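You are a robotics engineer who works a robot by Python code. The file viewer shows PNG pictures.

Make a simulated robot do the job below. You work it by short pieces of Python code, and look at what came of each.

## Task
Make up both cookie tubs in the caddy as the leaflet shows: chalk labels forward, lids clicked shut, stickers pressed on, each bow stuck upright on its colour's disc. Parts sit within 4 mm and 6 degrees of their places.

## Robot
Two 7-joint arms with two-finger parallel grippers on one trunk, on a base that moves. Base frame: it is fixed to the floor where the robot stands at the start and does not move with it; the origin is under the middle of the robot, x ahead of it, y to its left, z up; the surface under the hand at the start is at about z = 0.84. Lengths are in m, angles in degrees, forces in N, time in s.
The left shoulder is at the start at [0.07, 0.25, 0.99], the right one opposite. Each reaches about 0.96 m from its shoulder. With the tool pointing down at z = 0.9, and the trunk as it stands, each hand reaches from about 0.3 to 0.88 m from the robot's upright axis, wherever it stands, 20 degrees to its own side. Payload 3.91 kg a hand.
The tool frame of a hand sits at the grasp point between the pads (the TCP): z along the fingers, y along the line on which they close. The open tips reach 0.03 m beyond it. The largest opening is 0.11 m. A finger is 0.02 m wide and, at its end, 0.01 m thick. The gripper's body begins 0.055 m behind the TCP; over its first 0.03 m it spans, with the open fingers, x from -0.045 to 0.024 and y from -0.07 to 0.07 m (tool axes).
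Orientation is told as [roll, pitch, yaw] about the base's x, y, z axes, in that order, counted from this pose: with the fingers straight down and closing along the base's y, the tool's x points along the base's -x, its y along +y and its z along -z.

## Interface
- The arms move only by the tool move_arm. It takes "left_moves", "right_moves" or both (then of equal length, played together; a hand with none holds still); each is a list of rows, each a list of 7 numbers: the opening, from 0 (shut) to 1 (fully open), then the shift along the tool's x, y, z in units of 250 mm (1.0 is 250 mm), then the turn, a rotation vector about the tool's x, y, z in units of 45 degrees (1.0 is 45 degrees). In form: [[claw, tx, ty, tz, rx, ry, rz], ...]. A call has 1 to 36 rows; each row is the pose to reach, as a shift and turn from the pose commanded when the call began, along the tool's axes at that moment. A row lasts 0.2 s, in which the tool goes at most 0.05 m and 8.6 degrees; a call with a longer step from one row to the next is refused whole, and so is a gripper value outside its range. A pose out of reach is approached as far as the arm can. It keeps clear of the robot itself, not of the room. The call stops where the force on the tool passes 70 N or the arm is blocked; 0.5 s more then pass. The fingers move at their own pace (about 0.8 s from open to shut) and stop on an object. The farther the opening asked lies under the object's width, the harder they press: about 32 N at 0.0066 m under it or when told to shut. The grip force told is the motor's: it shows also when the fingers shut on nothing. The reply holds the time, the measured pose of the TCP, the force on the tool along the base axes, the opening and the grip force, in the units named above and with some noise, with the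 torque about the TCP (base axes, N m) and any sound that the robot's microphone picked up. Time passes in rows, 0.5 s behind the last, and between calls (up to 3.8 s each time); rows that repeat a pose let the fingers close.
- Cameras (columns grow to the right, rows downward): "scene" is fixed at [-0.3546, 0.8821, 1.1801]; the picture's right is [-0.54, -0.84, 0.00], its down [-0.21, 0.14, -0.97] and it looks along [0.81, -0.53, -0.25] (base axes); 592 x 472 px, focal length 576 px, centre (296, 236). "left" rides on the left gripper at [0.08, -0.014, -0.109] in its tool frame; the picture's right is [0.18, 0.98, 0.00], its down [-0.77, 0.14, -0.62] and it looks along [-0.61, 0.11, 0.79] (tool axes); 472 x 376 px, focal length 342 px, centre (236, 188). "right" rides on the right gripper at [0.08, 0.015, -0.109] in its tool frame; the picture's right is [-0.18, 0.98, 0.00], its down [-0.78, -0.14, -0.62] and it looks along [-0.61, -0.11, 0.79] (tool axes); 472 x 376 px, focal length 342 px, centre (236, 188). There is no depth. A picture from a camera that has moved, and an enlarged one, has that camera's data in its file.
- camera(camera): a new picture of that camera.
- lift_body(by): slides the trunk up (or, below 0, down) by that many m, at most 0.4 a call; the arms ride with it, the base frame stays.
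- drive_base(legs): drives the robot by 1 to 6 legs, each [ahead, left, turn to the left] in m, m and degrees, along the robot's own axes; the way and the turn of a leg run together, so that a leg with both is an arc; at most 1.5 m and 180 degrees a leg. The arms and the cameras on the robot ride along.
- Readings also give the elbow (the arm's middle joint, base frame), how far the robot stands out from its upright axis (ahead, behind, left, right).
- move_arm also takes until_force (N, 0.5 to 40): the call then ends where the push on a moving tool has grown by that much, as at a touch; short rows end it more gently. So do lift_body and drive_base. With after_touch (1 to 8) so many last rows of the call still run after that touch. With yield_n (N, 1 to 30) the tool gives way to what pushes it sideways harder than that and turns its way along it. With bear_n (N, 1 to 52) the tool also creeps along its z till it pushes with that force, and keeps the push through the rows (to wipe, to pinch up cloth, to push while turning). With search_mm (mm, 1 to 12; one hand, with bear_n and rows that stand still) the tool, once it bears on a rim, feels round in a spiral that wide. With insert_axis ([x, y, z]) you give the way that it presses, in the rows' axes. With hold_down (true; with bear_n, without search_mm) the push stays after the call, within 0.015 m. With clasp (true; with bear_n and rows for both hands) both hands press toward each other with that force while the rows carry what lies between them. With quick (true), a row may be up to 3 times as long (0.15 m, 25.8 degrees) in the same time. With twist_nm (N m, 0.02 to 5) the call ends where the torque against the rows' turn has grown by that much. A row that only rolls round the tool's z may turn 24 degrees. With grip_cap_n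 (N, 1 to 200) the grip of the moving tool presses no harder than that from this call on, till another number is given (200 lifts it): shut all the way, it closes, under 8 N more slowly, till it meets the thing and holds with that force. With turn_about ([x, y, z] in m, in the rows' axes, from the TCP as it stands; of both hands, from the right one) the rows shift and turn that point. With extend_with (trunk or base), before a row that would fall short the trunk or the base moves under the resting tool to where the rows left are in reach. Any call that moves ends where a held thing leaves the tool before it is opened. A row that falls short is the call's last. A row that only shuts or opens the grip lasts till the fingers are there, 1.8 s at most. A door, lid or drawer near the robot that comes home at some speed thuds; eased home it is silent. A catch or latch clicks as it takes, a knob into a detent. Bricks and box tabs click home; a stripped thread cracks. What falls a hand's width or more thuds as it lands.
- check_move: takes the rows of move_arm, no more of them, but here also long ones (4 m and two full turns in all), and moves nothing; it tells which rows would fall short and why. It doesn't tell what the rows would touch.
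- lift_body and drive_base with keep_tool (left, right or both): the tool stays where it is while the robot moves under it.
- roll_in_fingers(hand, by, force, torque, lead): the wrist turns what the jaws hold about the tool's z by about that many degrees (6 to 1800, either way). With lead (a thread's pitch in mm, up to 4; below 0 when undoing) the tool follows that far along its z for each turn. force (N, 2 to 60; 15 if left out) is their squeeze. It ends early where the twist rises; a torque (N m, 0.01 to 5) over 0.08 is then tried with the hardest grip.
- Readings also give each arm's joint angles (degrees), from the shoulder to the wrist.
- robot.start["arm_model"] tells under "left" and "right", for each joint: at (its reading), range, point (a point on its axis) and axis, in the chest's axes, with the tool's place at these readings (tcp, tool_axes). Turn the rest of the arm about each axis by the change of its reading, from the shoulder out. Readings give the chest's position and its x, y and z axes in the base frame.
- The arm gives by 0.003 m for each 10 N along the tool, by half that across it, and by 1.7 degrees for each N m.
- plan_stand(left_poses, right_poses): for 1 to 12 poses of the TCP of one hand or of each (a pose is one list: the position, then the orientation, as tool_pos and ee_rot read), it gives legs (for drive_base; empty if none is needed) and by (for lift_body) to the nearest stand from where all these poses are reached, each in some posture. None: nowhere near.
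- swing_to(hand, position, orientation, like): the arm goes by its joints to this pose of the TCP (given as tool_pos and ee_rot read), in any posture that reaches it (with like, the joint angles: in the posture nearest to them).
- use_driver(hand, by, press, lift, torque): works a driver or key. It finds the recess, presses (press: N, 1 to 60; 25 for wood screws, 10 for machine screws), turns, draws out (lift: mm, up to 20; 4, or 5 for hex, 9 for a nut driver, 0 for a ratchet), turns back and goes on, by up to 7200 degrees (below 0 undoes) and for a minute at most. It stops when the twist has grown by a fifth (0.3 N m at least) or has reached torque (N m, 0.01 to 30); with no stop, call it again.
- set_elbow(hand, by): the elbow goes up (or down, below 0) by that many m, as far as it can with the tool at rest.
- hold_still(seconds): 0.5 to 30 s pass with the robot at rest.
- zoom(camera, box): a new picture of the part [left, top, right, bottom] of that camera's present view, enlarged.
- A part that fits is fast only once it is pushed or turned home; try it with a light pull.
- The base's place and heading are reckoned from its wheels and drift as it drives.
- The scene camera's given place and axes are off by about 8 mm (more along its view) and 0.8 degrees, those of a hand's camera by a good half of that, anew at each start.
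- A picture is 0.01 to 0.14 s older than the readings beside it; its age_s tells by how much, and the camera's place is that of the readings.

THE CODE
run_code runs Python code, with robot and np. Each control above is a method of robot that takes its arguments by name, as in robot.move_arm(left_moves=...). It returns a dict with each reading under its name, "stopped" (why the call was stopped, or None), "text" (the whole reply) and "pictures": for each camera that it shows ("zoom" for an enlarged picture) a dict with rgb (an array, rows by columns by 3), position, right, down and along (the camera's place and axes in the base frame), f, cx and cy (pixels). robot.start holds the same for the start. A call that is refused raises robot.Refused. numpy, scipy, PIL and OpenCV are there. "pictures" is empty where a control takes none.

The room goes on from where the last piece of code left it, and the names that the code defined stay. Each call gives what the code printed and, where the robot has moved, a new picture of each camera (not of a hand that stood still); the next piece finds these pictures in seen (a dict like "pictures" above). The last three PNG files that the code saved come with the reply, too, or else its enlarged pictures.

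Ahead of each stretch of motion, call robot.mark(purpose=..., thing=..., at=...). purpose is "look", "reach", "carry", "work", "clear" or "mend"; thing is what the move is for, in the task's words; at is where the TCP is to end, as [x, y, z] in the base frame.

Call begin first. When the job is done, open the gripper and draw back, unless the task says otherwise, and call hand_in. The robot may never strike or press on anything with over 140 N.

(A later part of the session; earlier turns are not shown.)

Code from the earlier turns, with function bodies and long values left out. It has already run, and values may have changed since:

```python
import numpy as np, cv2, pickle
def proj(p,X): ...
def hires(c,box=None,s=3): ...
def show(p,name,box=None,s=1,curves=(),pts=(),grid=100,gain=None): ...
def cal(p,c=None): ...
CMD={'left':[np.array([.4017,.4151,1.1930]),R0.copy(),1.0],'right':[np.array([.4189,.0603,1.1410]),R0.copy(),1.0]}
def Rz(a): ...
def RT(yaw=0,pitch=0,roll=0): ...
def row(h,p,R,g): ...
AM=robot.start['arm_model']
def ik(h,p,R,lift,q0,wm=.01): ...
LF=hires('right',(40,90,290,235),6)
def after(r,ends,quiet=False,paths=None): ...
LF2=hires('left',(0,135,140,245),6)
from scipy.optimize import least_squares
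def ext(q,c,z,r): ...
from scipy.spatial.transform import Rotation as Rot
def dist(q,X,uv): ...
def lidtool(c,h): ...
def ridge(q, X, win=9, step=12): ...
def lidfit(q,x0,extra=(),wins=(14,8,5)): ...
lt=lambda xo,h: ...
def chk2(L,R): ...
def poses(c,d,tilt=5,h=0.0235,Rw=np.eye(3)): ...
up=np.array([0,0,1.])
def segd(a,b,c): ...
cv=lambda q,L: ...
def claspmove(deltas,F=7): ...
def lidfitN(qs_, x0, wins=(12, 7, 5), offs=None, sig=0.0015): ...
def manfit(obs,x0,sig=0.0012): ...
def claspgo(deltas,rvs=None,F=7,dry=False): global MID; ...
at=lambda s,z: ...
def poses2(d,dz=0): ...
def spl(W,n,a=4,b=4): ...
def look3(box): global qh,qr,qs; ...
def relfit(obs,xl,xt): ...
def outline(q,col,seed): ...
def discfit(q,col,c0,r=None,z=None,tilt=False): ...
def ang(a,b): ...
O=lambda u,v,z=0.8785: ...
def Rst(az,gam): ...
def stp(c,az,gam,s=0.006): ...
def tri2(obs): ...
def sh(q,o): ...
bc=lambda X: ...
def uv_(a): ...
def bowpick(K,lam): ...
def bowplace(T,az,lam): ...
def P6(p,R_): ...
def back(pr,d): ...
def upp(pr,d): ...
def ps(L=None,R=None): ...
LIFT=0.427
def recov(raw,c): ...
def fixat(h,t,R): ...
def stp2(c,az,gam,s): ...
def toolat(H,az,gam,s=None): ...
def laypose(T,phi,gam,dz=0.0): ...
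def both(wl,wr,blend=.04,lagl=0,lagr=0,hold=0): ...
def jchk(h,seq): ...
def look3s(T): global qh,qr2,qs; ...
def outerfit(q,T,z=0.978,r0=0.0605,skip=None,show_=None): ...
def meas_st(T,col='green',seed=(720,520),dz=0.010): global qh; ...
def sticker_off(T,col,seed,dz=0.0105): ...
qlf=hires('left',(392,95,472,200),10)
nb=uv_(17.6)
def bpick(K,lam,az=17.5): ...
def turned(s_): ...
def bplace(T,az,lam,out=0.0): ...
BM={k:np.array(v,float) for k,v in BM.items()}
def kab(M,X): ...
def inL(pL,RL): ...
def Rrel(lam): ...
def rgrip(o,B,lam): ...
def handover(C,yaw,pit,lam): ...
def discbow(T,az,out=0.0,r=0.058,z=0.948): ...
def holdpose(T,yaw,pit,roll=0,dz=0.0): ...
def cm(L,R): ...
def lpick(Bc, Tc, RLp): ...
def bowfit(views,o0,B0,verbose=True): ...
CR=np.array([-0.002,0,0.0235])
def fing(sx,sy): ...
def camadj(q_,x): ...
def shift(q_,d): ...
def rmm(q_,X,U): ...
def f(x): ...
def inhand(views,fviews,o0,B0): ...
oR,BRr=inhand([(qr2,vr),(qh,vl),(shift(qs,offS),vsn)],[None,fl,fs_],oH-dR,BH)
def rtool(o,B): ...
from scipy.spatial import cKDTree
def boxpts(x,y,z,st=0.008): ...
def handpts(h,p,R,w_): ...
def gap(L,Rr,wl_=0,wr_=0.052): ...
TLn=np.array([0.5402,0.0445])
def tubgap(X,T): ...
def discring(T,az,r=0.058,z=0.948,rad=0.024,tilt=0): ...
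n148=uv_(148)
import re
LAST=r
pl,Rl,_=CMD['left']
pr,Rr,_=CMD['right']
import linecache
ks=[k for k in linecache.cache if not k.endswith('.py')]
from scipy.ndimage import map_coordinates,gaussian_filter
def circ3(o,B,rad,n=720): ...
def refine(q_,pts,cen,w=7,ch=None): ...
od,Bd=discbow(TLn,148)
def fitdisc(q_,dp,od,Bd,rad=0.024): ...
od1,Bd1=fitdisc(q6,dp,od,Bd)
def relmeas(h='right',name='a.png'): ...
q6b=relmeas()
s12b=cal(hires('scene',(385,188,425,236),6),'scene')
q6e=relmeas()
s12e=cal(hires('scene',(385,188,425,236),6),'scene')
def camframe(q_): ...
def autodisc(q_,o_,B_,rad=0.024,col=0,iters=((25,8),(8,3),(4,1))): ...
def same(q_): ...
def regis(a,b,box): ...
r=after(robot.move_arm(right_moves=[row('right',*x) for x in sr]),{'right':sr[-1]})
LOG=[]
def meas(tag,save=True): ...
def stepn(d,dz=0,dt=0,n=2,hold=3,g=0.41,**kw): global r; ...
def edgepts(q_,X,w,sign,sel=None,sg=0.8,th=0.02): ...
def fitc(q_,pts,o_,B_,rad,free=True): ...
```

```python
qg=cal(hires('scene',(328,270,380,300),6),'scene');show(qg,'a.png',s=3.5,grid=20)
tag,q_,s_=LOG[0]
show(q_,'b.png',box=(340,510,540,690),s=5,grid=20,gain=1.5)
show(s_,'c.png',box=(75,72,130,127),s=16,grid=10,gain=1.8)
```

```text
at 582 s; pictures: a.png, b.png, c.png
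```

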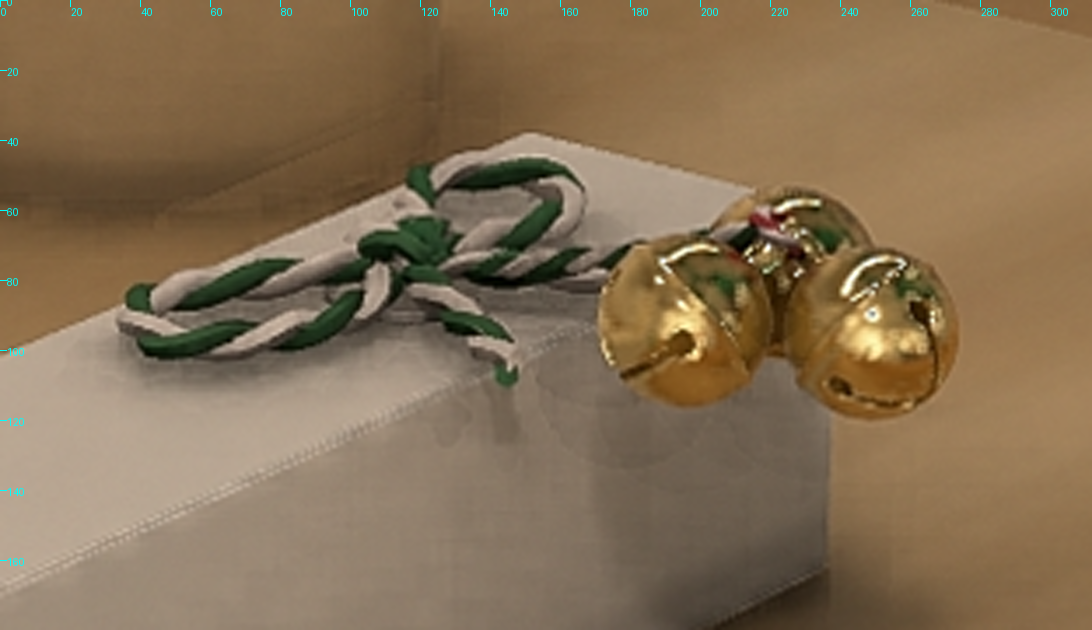

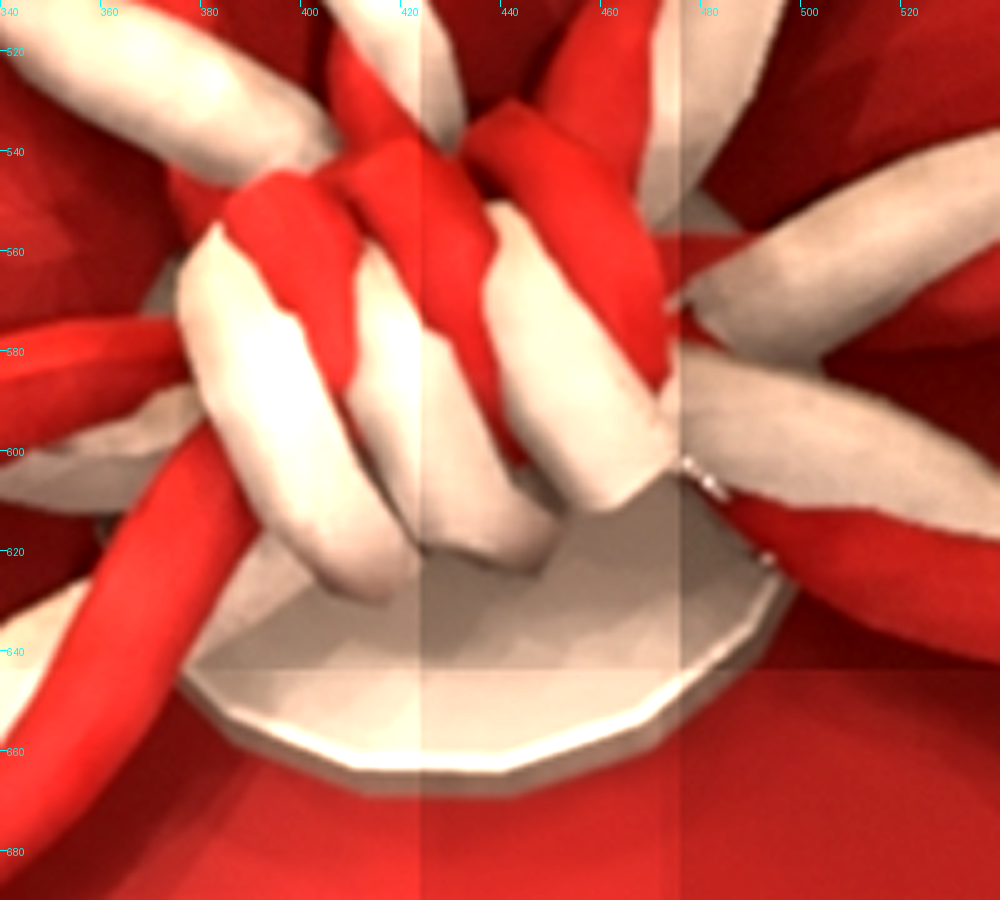

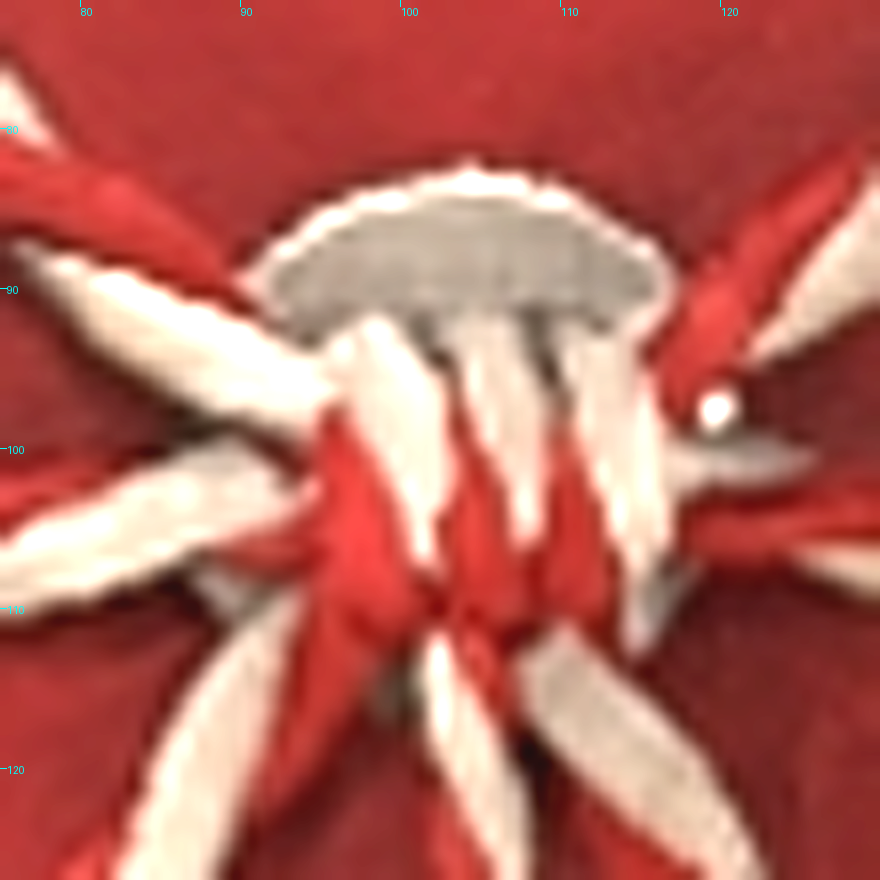

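```python
q_=same(LOG[0][1]);oq,pq,_=autodisc(q_,od1+Bd1@np.array([0.001,-0.001,0.002]),Bd1)
pts=np.array([(387,653),(399,659),(411,664),(426,664.3),(441,664),(455,660),(468,655),(479,646),(489,637),(495,626),(480.5,548),(488,555),(375,561),(368,572),(359,613),(362,620)],float)
o2,B2=fitdisc(q_,pts,oq-Bd1[:,0]*0.001,Bd1,rad=0.006)
# green bow on the bar
vg={'A':(686/3.5,320/3.5),'B':(873/3.5,333/3.5),'C':(795/3.5,270/3.5),'eL':(120/3.5,322/3.5),'eR':(572/3.5,170/3.5),'tL':(506/3.5,378/3.5),'pad':(392/3.5,294/3.5)}
Bg0=np.c_[nb,np.cross(up,nb),up]
print(Bg0)
for k in BM: print(k,np.round(proj(qg,np.array([np.array([0.318,0.347,0.879])+Bg0@BM[k]]))[0]*3.5))
og,Bg=bowfit([(qg,vg)],np.array([0.318,0.347,0.879]),Bg0)
print(Rot.from_matrix(Bg0.T@Bg).as_rotvec(degrees=True))
show(qg,'a.png',s=3.5,grid=20,pts=proj(qg,np.array([og+Bg@BM[k] for k in BM])),curves=[proj(qg,circ3(og,Bg,0.006,40))])
```

```text
[ 0.2  0.5 -0.8  0.6 -0.2  0.1 -0.8  0.3 -0.5  0.8 -0.1 -0.  -0.1  0.4 -1.1  0.2] [ 2.8 -0.9 -2.5] [0.0494 3.8261]
[[ 0.9532 -0.3024  0.    ]
 [ 0.3024  0.9532  0.    ]
 [ 0.      0.      1.    ]]
pad [450. 311.]
A [738. 329.]
C [838. 284.]
B [927. 343.]
eL [207. 340.]
eR [608. 165.]
tL [561. 383.]
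tR [749. 291.]
o [0.2842 0.3792 0.8955] 
 [[ 0.964 -0.265  0.028]
 [ 0.266  0.964 -0.024]
 [-0.02   0.031  0.999]] res mm [-0.2 -0.2  0.6  0.  -0.   0.4  0.3  0.   0.  -0.3 -0.7 -0.4 -0.   0.9]
[ 1.7898  1.1282 -2.2104]
at 582 s; pictures: a.png
```

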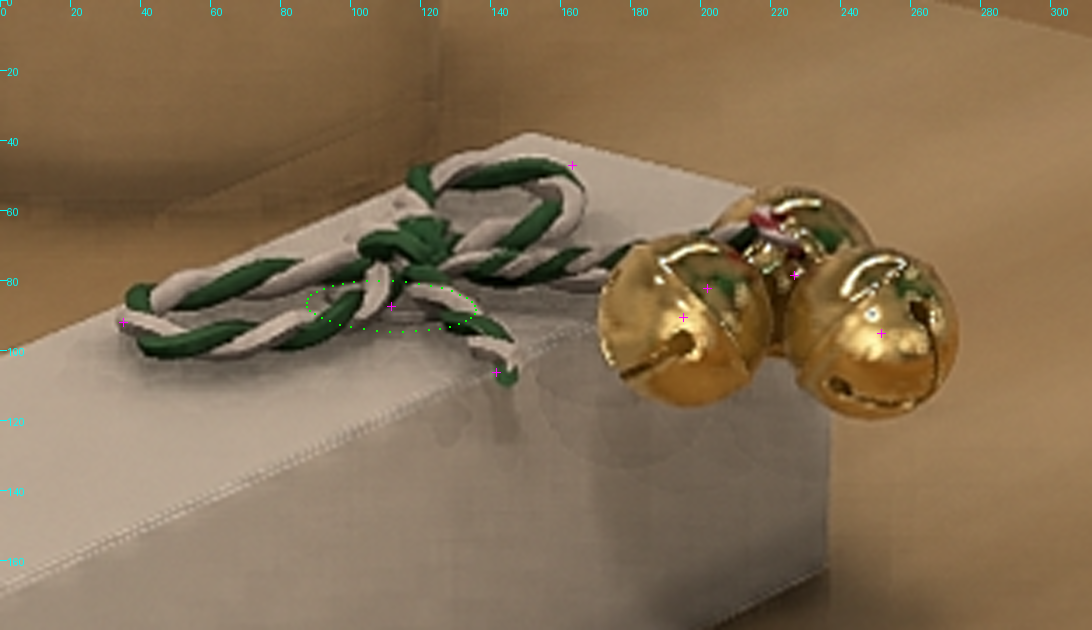

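```python
tag,q_,s_=LOG[0];q_=same(q_)
oq,pq,_=autodisc(q_,od1+Bd1@np.array([0.001,-0.001,0.002]),Bd1)
os_=od.copy()
for w in (8,3):
    ps_=edgepts(s_,circ3(os_,Bd,0.024,120),w,-1,th=0.3);os_,rs,md=fitc(s_,ps_,os_,Bd,0.024)
s2=dict(s_);s2['position']=s_['position']+(oq-os_)
def ballfit(q1,c,rad):
    im=q1['rgb'].astype(float);f_=gaussian_filter(im[...,0]-im[...,2],0.8);c=np.array(c,float)
    for w in (0.25,0.1):
        pts=[]
        for a in np.linspace(0,2*np.pi,72,endpoint=False):
            n_=np.array([np.cos(a),np.sin(a)]);t_=np.arange(rad*(1-w),rad*(1+w),.15);Y=c+t_[:,None]*n_
            v=map_coordinates(f_,[Y[:,1]-.5,Y[:,0]-.5],order=1);g_=np.gradient(v);i=np.argmin(g_)
            if v[-1]<22 and 0<i<len(t_)-1: pts.append(Y[i])
        pts=np.array(pts);s1=least_squares(lambda x:np.linalg.norm(pts-x[:2],axis=1)-x[2],np.r_[c,rad],loss='cauchy',f_scale=.4);c,rad=s1.x[:2],s1.x[2]
    return c,rad,len(pts)
for k,a_,b_ in (('A',(463,237),(289/3.5,665/3.5)),('C',(302,265),(430/3.5,664/3.5)),('B',(366,140),(356/3.5,783/3.5))):
    c1,r1,n1=ballfit(q_,a_,78);c2,r2,n2=ballfit(s_,b_,19)
    X,e=tri2([(q_,*c1),(s2,*c2)]);print(k,np.round(c1,1),round(r1,1),n1,np.round(c2,1),round(r2,1),n2,np.round(Bd1.T@(X-oq)*1e3,1),round(e*1e3,2))
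for k,a_,b_ in (('tL',(552,372),(231/3.5,536/3.5)),('tR',(248,421),(494/3.5,543/3.5))):
    X,e=tri2([(q_,*a_),(s2,*b_)]);print(k,np.round(Bd1.T@(X-oq)*1e3,1),round(e*1e3,2))
```

```text
A [461.9 233.9] 76.3 42 [ 83.2 190.1] 18.7 52 [-30.8   7.7   8.3] 0.16
C [299.9 262.4] 75.6 35 [122.6 189.9] 18.5 41 [-30.6  -5.8   8.4] 0.03
B [366.3 141.5] 78.4 45 [102.  224.2] 18.2 38 [-42.7   0.7   7.9] 0.28
tL [-19.   13.3   3.7] 0.11
tR [-19.6 -12.3   3.3] 0.18
at 582 s; pictures: none, as the robot has not moved
```

```python
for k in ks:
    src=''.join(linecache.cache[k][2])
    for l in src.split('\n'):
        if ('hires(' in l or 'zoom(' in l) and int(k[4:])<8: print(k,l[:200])
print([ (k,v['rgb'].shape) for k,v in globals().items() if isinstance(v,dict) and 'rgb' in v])
show(qlf,'a.png',grid=0)
import glob;print(glob.glob('*.png'))
```

```text
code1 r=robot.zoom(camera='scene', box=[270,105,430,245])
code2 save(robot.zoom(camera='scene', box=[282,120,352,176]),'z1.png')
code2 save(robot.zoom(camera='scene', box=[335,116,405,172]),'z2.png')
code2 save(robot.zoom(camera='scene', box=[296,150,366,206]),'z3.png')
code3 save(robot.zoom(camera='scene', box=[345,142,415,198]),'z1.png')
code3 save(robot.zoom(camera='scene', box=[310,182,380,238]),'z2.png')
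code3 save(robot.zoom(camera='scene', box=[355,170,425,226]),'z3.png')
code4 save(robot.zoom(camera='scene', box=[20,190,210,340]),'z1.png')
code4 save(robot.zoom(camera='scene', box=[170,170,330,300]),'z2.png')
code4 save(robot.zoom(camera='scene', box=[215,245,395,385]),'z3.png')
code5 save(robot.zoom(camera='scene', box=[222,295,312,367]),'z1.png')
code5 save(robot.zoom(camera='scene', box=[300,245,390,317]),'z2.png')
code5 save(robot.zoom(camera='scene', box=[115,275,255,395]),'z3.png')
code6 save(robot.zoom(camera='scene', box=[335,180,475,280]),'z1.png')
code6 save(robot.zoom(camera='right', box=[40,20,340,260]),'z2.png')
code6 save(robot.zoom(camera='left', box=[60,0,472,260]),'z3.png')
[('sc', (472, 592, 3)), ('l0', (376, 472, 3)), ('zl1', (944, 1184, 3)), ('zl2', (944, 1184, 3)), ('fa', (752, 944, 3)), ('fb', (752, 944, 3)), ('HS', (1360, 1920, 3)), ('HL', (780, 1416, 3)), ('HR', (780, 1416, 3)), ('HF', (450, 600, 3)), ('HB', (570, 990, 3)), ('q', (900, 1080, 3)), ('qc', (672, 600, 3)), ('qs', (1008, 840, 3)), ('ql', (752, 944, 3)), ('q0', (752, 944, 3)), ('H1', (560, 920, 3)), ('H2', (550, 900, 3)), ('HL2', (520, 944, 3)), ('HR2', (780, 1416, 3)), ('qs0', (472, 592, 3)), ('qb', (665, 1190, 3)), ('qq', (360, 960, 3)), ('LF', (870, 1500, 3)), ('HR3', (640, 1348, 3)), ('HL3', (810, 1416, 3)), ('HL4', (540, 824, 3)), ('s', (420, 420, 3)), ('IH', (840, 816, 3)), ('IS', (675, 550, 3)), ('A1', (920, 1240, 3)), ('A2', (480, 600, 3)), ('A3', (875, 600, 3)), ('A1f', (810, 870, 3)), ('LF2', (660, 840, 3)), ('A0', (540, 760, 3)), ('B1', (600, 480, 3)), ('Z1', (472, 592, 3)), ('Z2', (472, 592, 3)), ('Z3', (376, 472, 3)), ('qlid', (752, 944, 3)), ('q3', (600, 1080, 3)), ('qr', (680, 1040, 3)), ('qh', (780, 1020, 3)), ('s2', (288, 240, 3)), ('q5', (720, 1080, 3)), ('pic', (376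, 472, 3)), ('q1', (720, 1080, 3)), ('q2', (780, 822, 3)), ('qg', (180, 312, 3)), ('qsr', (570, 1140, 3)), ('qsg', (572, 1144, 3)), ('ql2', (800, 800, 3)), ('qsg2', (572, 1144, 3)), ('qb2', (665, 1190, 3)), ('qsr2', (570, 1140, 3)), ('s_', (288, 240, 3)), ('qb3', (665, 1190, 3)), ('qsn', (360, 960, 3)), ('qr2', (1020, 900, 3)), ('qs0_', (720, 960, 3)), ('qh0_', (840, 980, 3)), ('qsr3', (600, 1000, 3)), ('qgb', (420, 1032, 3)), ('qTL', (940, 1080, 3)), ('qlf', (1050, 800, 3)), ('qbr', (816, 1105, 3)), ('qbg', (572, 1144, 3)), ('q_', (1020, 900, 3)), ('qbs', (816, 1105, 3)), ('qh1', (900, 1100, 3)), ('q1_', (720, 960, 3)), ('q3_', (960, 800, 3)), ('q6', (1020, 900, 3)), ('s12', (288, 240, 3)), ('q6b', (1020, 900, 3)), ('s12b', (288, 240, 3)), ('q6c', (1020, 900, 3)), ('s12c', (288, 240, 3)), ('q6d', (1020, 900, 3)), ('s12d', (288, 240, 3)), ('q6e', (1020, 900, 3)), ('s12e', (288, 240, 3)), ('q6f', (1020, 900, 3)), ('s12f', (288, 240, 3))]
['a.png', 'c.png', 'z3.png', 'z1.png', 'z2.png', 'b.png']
at 582 s; pictures: a.png
```

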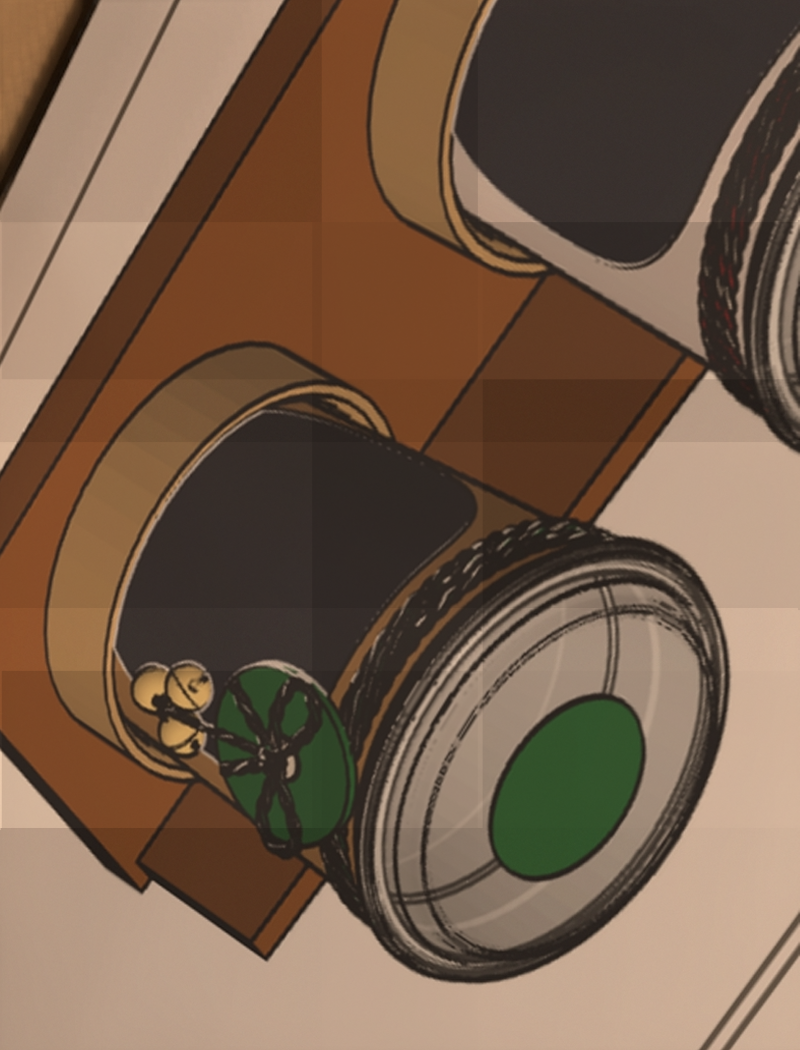

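```python
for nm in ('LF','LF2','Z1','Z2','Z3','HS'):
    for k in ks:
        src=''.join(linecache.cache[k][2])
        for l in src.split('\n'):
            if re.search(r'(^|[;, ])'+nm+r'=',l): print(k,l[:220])
show(LF,'a.png',grid=0);show(LF2,'b.png',grid=0)
z=hires('right',(345,120,472,205),6);show(z,'c.png',grid=0)
```

```text
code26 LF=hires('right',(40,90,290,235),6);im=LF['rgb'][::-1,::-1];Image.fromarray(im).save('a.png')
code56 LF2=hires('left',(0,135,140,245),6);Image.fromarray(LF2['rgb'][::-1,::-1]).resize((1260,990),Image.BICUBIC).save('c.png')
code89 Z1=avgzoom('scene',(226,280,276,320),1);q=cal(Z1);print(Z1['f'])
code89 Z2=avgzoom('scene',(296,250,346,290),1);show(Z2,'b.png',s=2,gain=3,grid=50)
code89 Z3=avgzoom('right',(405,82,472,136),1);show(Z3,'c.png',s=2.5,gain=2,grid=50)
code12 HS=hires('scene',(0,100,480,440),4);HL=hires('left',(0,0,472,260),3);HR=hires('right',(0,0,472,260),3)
at 582 s; pictures: a.png, b.png, c.png
```

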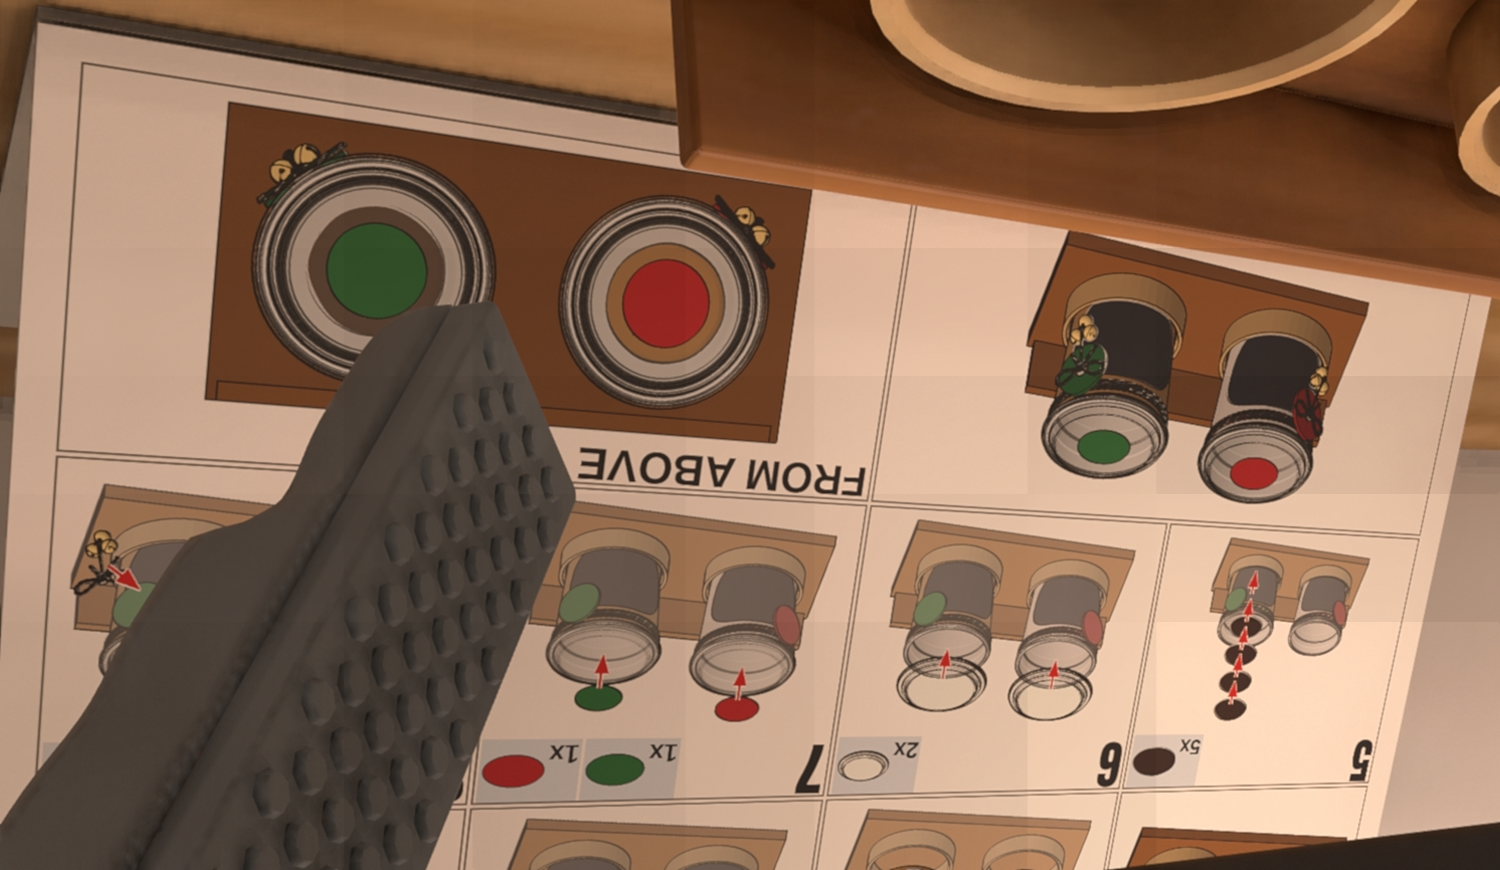

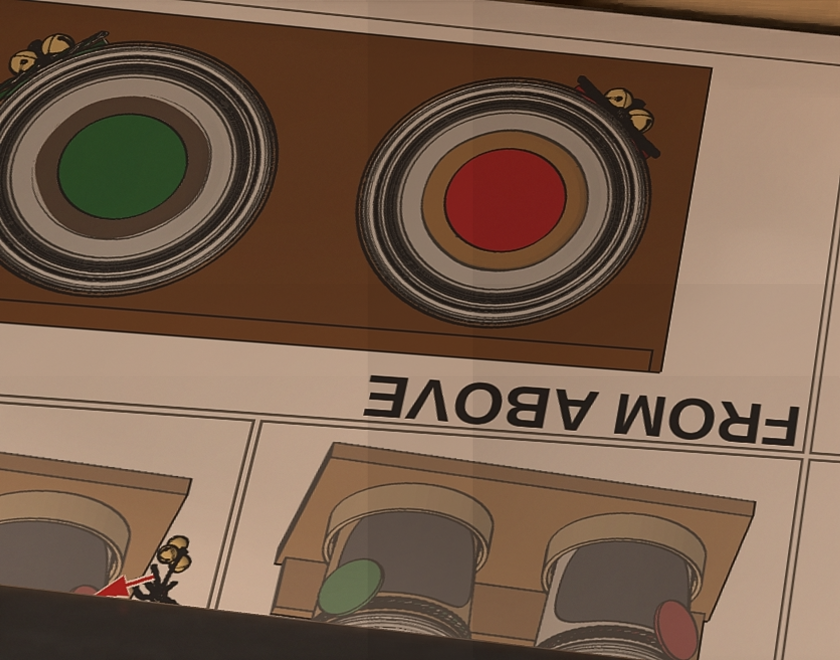

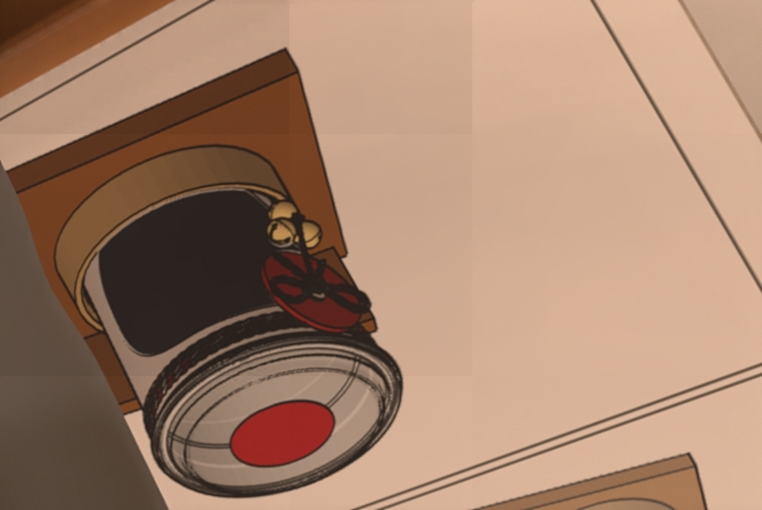

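```python
c_=CMD['right'][0].copy();cl=CMD['left'][0].copy()
ds=[0,0,0,-0.0015,-0.003,-0.005,-0.007,-0.009,-0.011,-0.0128,-0.0143]+[-0.0143]*16
sr=[(c_+n148*d+up*0.0016*min(1,-d/0.010),Rr,0.0) for d in ds]
sl=[(cl-up*min(0.0025,0.0005*(i+1)),Rl,0.0) for i in range(len(sr))]
robot.mark(purpose='mend',thing='red bow',at=list(map(float,sr[-1][0])))
r=after(robot.move_arm(left_moves=[row('left',*x) for x in sl],right_moves=[row('right',*x) for x in sr],grip_cap_n=200),{'left':sl[-1],'right':sr[-1]})
print(r['left_mean force']);meas('hard')
```

```text
left pos [0.5527 0.0452 1.0208] rot [-1.0, 21.3, 4.9] err mm [ 2.7  0.2 16.8] [-0.4 -0.5 -0.1] F [4.2, -1.2, 35.9] T [-0.05, -0.07, -0.01] open 0.0 grip 24.9 q [58.8, 17.3, -74.2, 77.7, 79.1, -98.0, 62.8]
right pos [0.4812 0.0815 0.9759] rot [1.4, -28.0, -32.2] err mm [-8.4  5.5  2.7] [0.4 0.6 0.2] F [-18.3, 10.3, 0.0] T [0.27, 0.36, 0.01] open 0.0515 grip 28.6 q [24.0, -5.2, -59.8, 91.0, -10.3, -106.3, 87.2]
clock: 588.1 | left joints allow a turn about the tool's z of: [230.0, -110.0] | right joints allow a turn about the tool's z of: [20.0, -320.0] | stopped: None
[3.72, -0.74, 35.82]
hard F(u,t,n) [ 0.94 -1.04 21.84] disc [-0.93 -1.48  3.17] 0.85 bow px [ -3.24 -12.82] | label [-1.07 -6.77] knot [ -6.78 -12.16]
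at 588 s; pictures: scene, right, a.png, c.png
```

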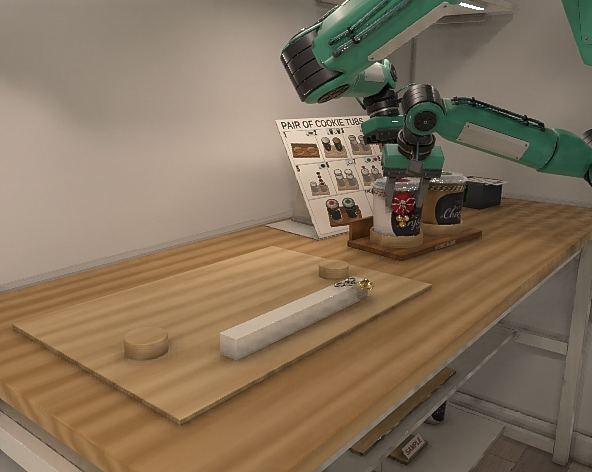

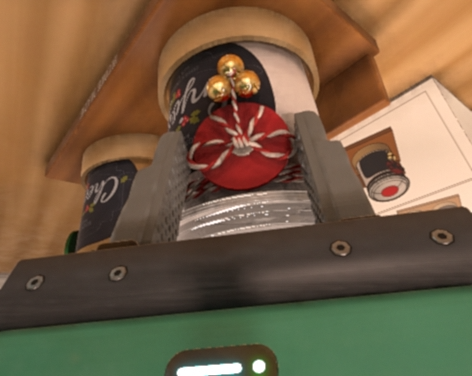

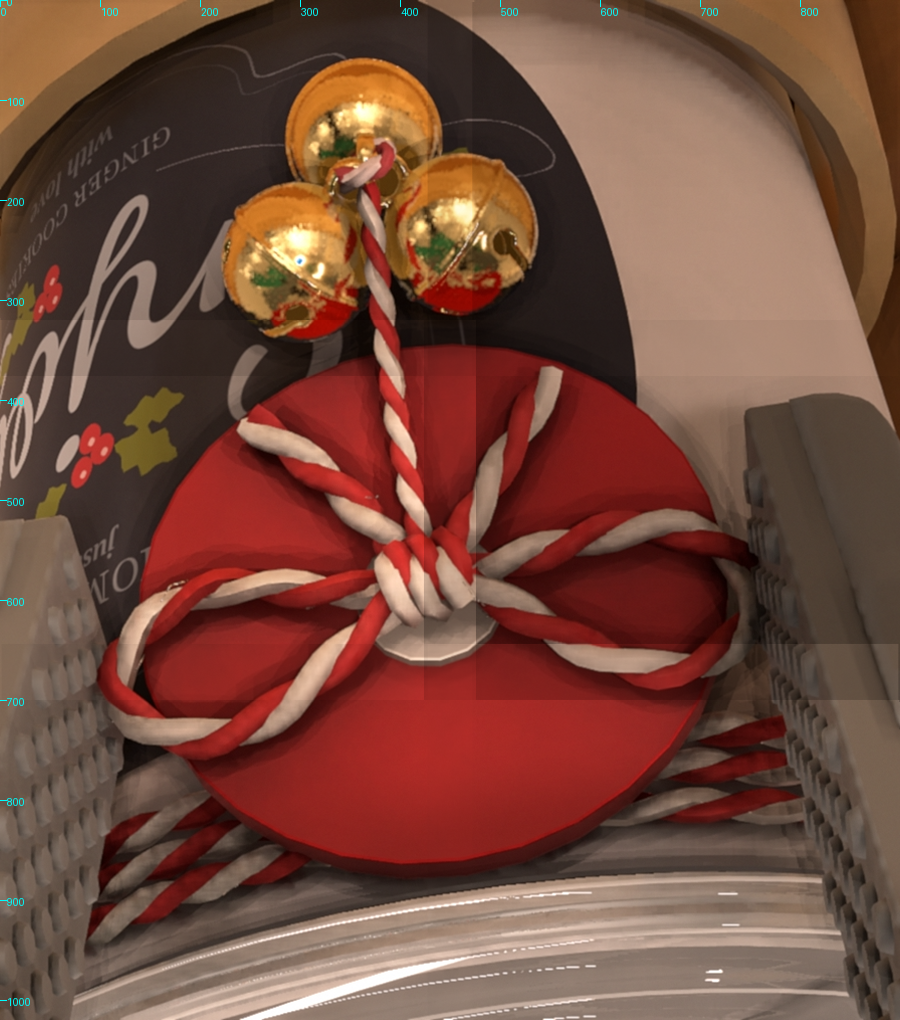

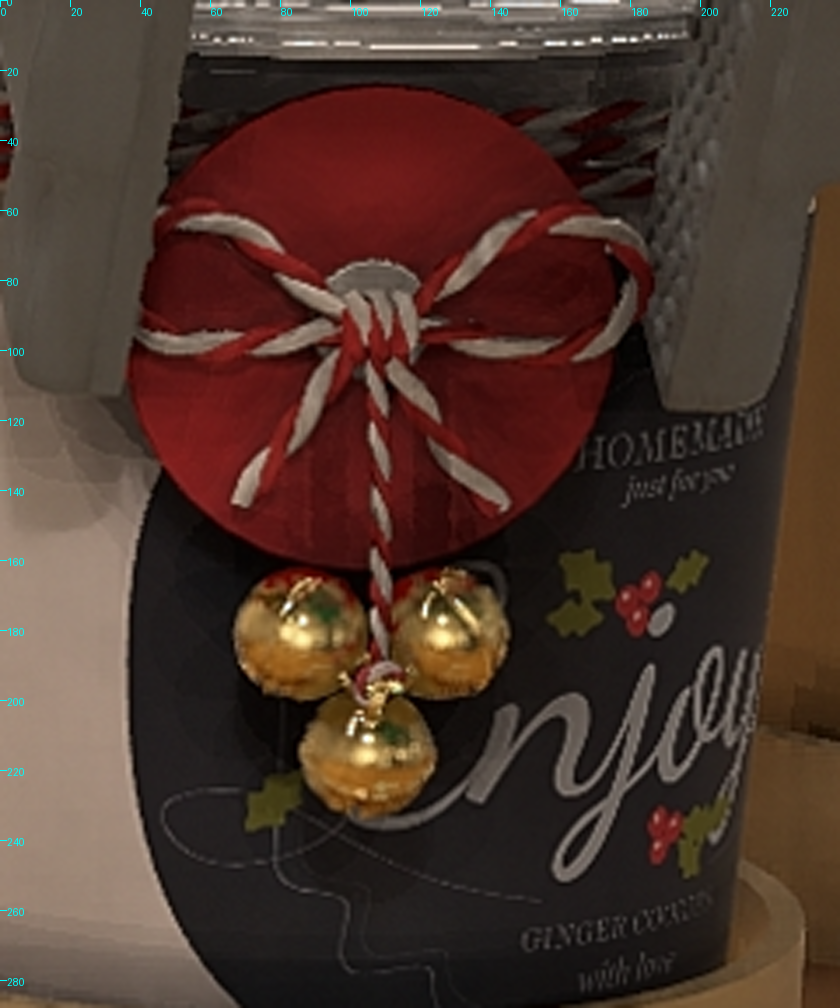

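```python
robot.mark(purpose='work',thing='red bow',at=list(map(float,CMD['right'][0]+n148*0.013)))
stepn(0.0094,-0.0006,-0.0002,n=5,hold=2);meas('ease',save=False)
stepn(0.0024,-0.0004,0,n=4,hold=3,grip_cap_n=2);meas('s1',save=False)
stepn(0.0015,-0.0002,0,n=2,hold=3);meas('s2')
```

```text
right pos [0.481  0.0829 0.9761] rot [1.5, -28.9, -32.3] err mm [-0.5  2.1  3.5] [-0.1 -0.2  0.2] F [-3.6, 3.0, 2.3] T [0.13, 0.04, 0.11] open 0.0515 grip 28.9 q [23.8, -5.3, -60.4, 91.0, -11.4, -106.3, 87.6]
clock: 589.6 | right joints allow a turn about the tool's z of: [20.0, -320.0] | stopped: None
ease F(u,t,n) [2.69 1.37 4.79] disc [-0.61 -1.47  3.76] 0.83 bow px [ -3.17 -12.9 ] | label [-1.21 -4.49] knot [-6.11 -9.72]
right pos [0.4801 0.0817 0.9715] rot [1.1, -29.0, -32.5] err mm [ 0.6 -0.4 -0.7] [-0.4 -0.1 -0.2] F [-0.4, -0.7, 0.2] T [-0.04, 0.04, -0.03] open 0.0523 grip 4.2 q [23.6, -5.5, -60.4, 90.5, -11.7, -106.5, 87.8]
clock: 591.7 | right joints allow a turn about the tool's z of: [20.0, -320.0] | stopped: None
s1 F(u,t,n) [-0.18 -0.06 -0.03] disc [ 0.28 -0.65  3.33] 0.54 bow px [ -4.09 -13.26] | label [-1.   -0.32] knot [-3.09 -1.15]
right pos [0.4785 0.0825 0.9716] rot [1.1, -29.0, -32.5] err mm [ 0.3 -0.4 -0.4] [-0.4 -0.1 -0.2] F [0.2, -0.2, 0.2] T [-0.03, 0.03, -0.02] open 0.0524 grip 3.3 q [23.4, -5.6, -60.6, 90.5, -11.9, -106.5, 87.9]
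clock: 592.8 | right joints allow a turn about the tool's z of: [20.0, -320.0] | stopped: None
s2 F(u,t,n) [0.19 0.2  0.25] disc [ 0.86 -0.87  1.26] 0.51 bow px [ -4.03 -13.22] | label [-0.09 -1.06] knot [-2.01  1.5 ]
at 593 s; pictures: scene, right, a.png, c.png
```

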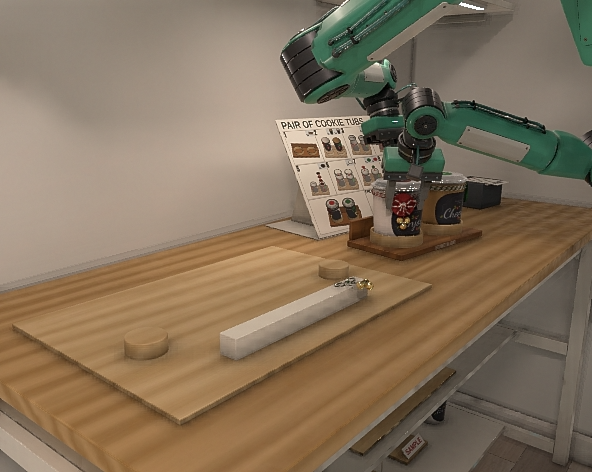

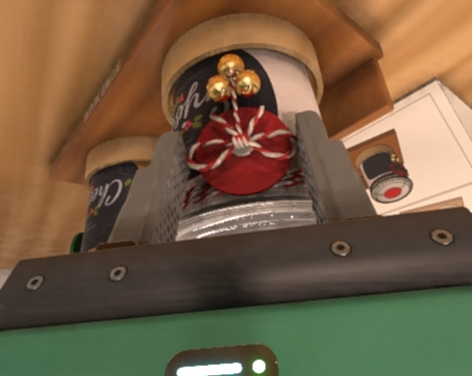

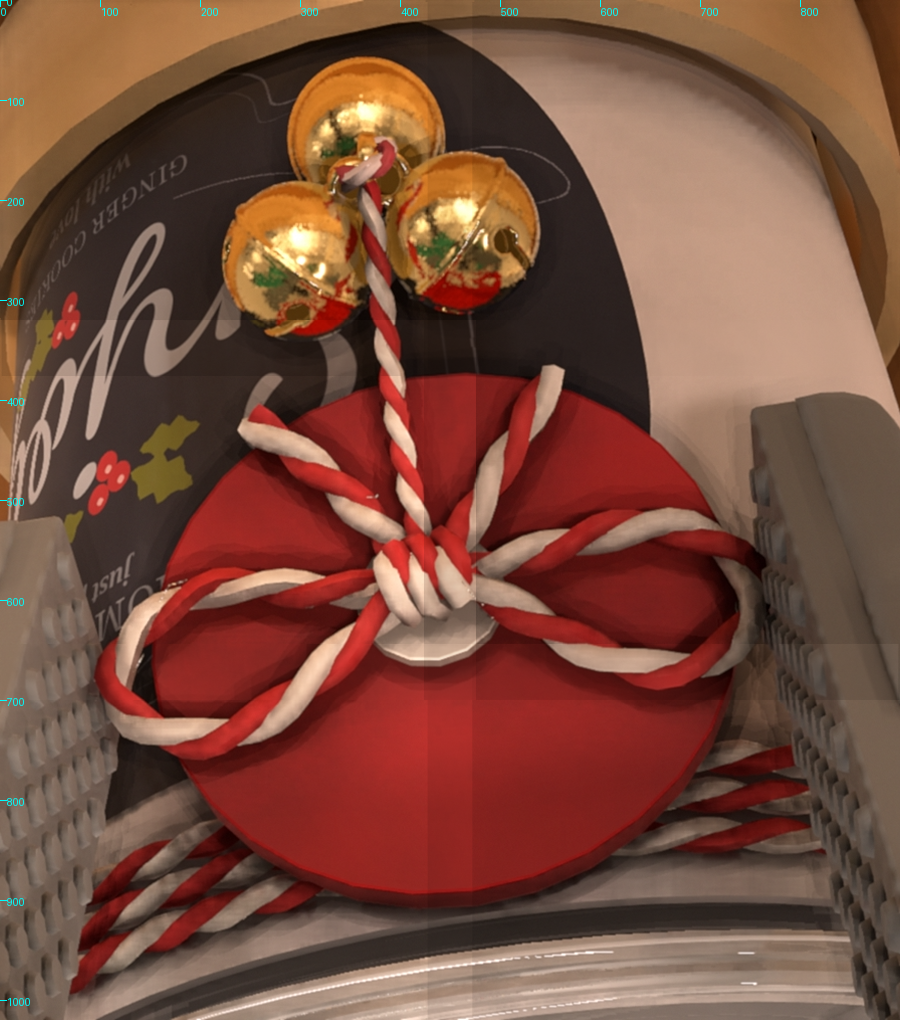

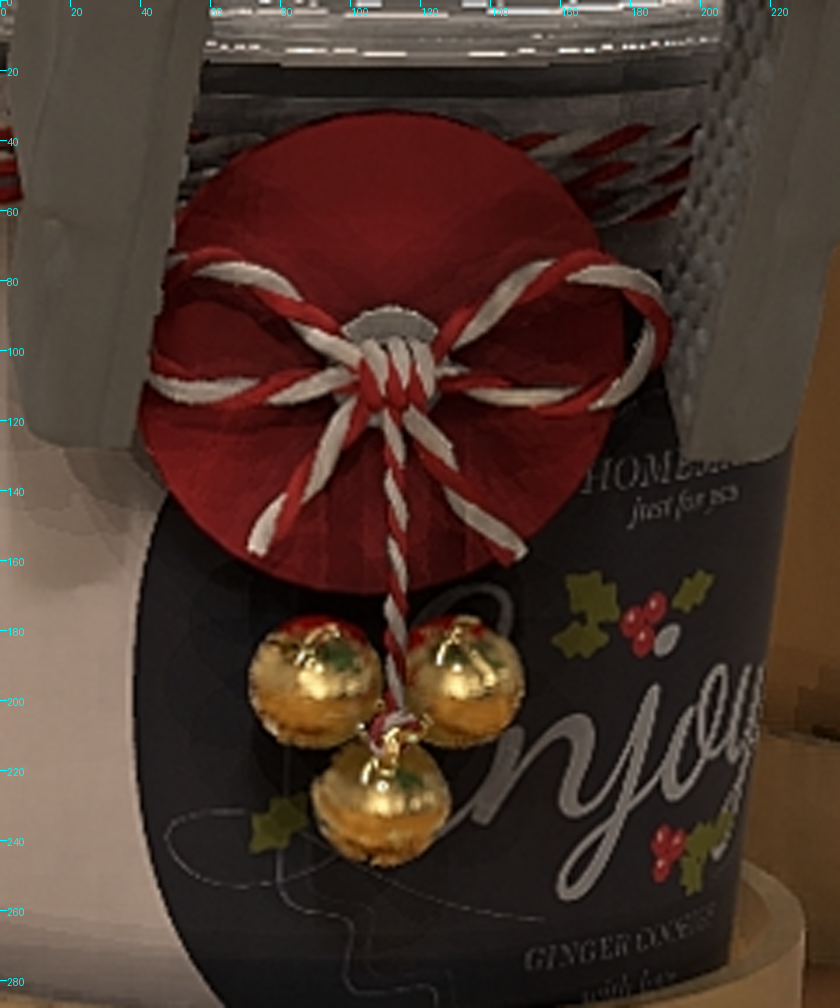

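```python
print(CR,oR,BRr,AM['left']['range'])
s=hires('scene',(330,60,592,260),4);show(s,'a.png')
```

```text
[-0.002   0.      0.0235] [-0.0042  0.0005  0.0303] [[-0.482   0.0079  0.8762]
 [ 0.0156  0.9999 -0.0004]
 [-0.8761  0.0135 -0.482 ]] [[-66.0, 170.0], [-23.0, 147.0], [-147.0, 147.0], [2.0, 144.0], [-164.0, 164.0], [-115.0, 115.0], [-172.0, 172.0]]
at 593 s; pictures: a.png
```

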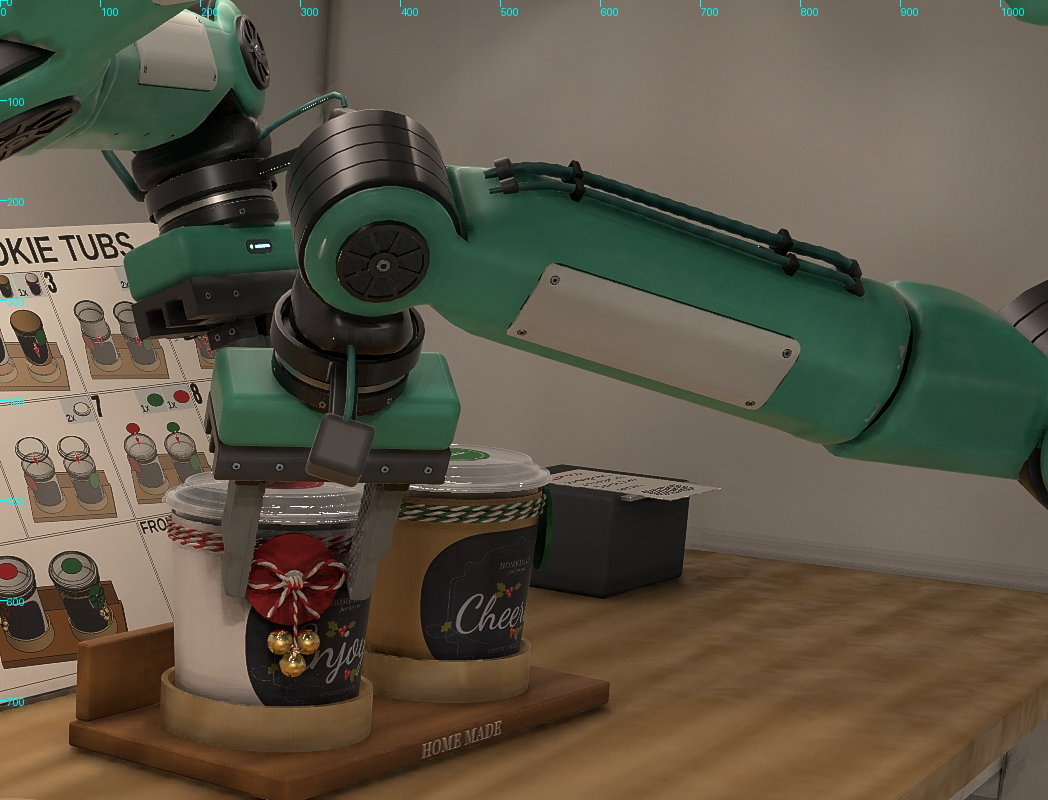

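```python
pRc,RRc=CMD['right'][0]-n148*0.002,CMD['right'][1]
qLn=np.array(LAST['left_joint angles']);qRn=np.array(LAST['right_joint angles'])
Kn=discbow(TLn,148,0.0085)[0]+np.array([0.004,-0.001,-0.0015])
treeR=cKDTree(handpts('right',pRc,RRc,0.052))
def knotpose(K,yaw,down,spin):
    R_=RT(yaw,-(90-down))@Rz(spin)
    return K-R_[:,2]*0.030,R_
res=[]
for yaw in (-32,-42,-52,-62):
    for down in (0,8,16,24):
        for spin in (0,45,90,-45,-90,180):
            p_,R_=knotpose(Kn,yaw,down,spin);X=handpts('left',p_,R_,0)
            far=X[np.linalg.norm(X-Kn,axis=1)>0.05]
            g_=treeR.query(X)[0].min();g2=treeR.query(far)[0].min();low=X[:,2].min()
            gb=np.linalg.norm(X-np.array([0.31,0.345,0.885]),axis=1).min()
            if g_>0.004 and g2>0.012 and low>0.862:
                best=min([ik('left',p_,R_,LIFT,q0_) for q0_ in (qLn,np.array([10,40,-40,110,60,-60,0.]),np.array([0,60,-60,110,100,-70,100.]))],key=lambda a:(a[1]>0.005,-a[2]))
                print(yaw,down,spin,'gap',round(g_,3),round(g2,3),'low',round(low,3),'bow',round(gb,3),'cam dir',np.round(R_[:,0],1),np.round(best[0]),round(best[1],3),round(best[2]),np.round(best[3],2))
```

```text
-62 0 180 gap 0.004 0.013 low 0.897 bow 0.043 cam dir [ 0. -0.  1.] [ -7.  21. -19.  92. 119. -44.  73.] 0.0 44 [0.04 0.38 1.04]
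at 593 s; pictures: none, as the robot has not moved
```

```python
def handpts2(h,p,R,w_):
    cy=-0.015 if h=='left' else 0.015
    cyl=np.array([[0.048*np.cos(a),0.048*np.sin(a),z] for a in np.arange(0,6.28,.2) for z in np.arange(-0.27,-0.12,0.01)])
    F=[]
    for sg in (1,-1):
        for (z0,z1,t_) in ((0.0,0.03,0.010),(-0.055,0.0,0.018)):
            a,b=sorted((sg*w_/2,sg*(w_/2+t_)));F.append(boxpts((-.01,.01),(a,b),(z0,z1)))
    X=np.vstack(F+[boxpts((-.045,.026),(-.07,.07),(-.125,-.055)),boxpts((.066,.112),(cy-.02,cy+.02),(-.145,-.092)),boxpts((.04,.09),(cy-.008,cy+.008),(-.17,-.13)),cyl])
    return p+X@R.T
XR=handpts2('right',pRc,RRc,0.052);treeR=cKDTree(XR)
for yaw in (-12,-32,-47,-62):
    for down in (-6,0,8,16):
        for spin in (0,45,90,135,-45,-90,-135,180):
            p_,R_=knotpose(Kn,yaw,down,spin);X=handpts2('left',p_,R_,0)
            m=np.linalg.norm(X-Kn,axis=1)>0.075
            d_=treeR.query(X)[0];g_=d_[~m].min();g2=d_[m].min();low=X[:,2].min()
            gb=np.linalg.norm(X-np.array([0.31,0.345,0.885]),axis=1).min()
            if g_>0.003 and g2>0.010 and low>0.853:
                best=min([ik('left',p_,R_,LIFT,q0_) for q0_ in (qLn,np.array([10,40,-40,110,60,-60,0.]),np.array([0,60,-60,110,100,-70,100.]))],key=lambda a:(a[1]>0.005,-a[2]))
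                print(yaw,down,spin,'gap',round(g_,3),round(g2,3),'low',round(low,3),'bow',round(gb,3),'cam dir',np.round(R_[:,0],1),np.round(best[0]),round(best[1],3),round(best[2]),np.round(best[3],2))
print(np.round(knotpose(Kn,-32,0,0)[1],2))
```

```text
-12 -6 90 gap 0.012 0.012 low 0.861 bow 0.126 cam dir [ 0.2  1.  -0. ] [  6.  29. -67.  95. -94. -57.  28.] 0.0 49 [0.12 0.43 1.06]
-62 -6 180 gap 0.007 0.029 low 0.867 bow 0.024 cam dir [-0.   0.1  1. ] [ -7.  19. -18.  87. 128. -49.  65.] 0.0 36 [0.05 0.37 1.04]
-62 0 180 gap 0.006 0.014 low 0.899 bow 0.028 cam dir [ 0. -0.  1.] [ -7.  21. -19.  92. 119. -44.  73.] 0.0 44 [0.04 0.38 1.04]
[[-0.    0.53  0.85]
 [ 0.    0.85 -0.53]
 [-1.    0.   -0.  ]]
at 593 s; pictures: none, as the robot has not moved
```

```python
def knotpose(K,yaw,down,spin,e=0.0085):
    R_=RT(yaw,-(90-down))@Rz(spin)
    m_=R_.T@(-n148);v=np.array([m_[0],m_[1],0.]);k=np.abs(v).max()
    v=np.zeros(3) if k<0.15 else np.clip(v/k*e*np.where(np.abs(v)>0.3*k,1,0),-e,e)
    return K-R_@(v+np.array([0,0,0.030])),R_
for yaw in (5,-5,-57,-67,-77):
    for down in (0,6,12,20,30):
        for spin in (0,45,90,135,-45,-90,-135,180):
            p_,R_=knotpose(Kn,yaw,down,spin);X=handpts2('left',p_,R_,0)
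            m=np.linalg.norm(X-Kn,axis=1)>0.075
            d_=treeR.query(X)[0];g_=d_[~m].min();g2=d_[m].min();low=X[:,2].min()
            gb=np.linalg.norm(X-np.array([0.31,0.345,0.885]),axis=1).min()
            if g_>0.004 and g2>0.014 and low>0.856:
                best=min([ik('left',p_,R_,LIFT,q0_) for q0_ in (qLn,np.array([10,40,-40,110,60,-60,0.]),np.array([0,60,-60,110,100,-70,100.]))],key=lambda a:(a[1]>0.005,-a[2]))
                print(yaw,down,spin,'gap',round(g_,3),round(g2,3),'low',round(low,3),'bow',round(gb,3),'tub',round(tubgap(X[m],TLn),3),'cam dir',np.round(R_[:,0],1),np.round(best[0]),round(best[1],3),round(best[2]),np.round(best[3],2))
```

```text
5 0 -135 gap 0.01 0.016 low 0.865 bow 0.203 tub 0.068 cam dir [ 0.1 -0.7  0.7] [  2.  22. -62.  97.  97.  67.  58.] 0.0 45 [0.09 0.38 1.04]
-77 0 135 gap 0.011 0.015 low 0.865 bow 0.071 tub 0.065 cam dir [0.7 0.2 0.7] [ 13.  38. -51.  86. -28.  45. -79.] 0.0 58 [0.15 0.49 1.1 ]
-77 0 180 gap 0.005 0.014 low 0.899 bow 0.074 tub 0.065 cam dir [ 0. -0.  1.] [ -0.  22. -21.  85. 119. -60.  76.] 0.0 45 [0.09 0.39 1.04]
at 593 s; pictures: none, as the robot has not moved
```

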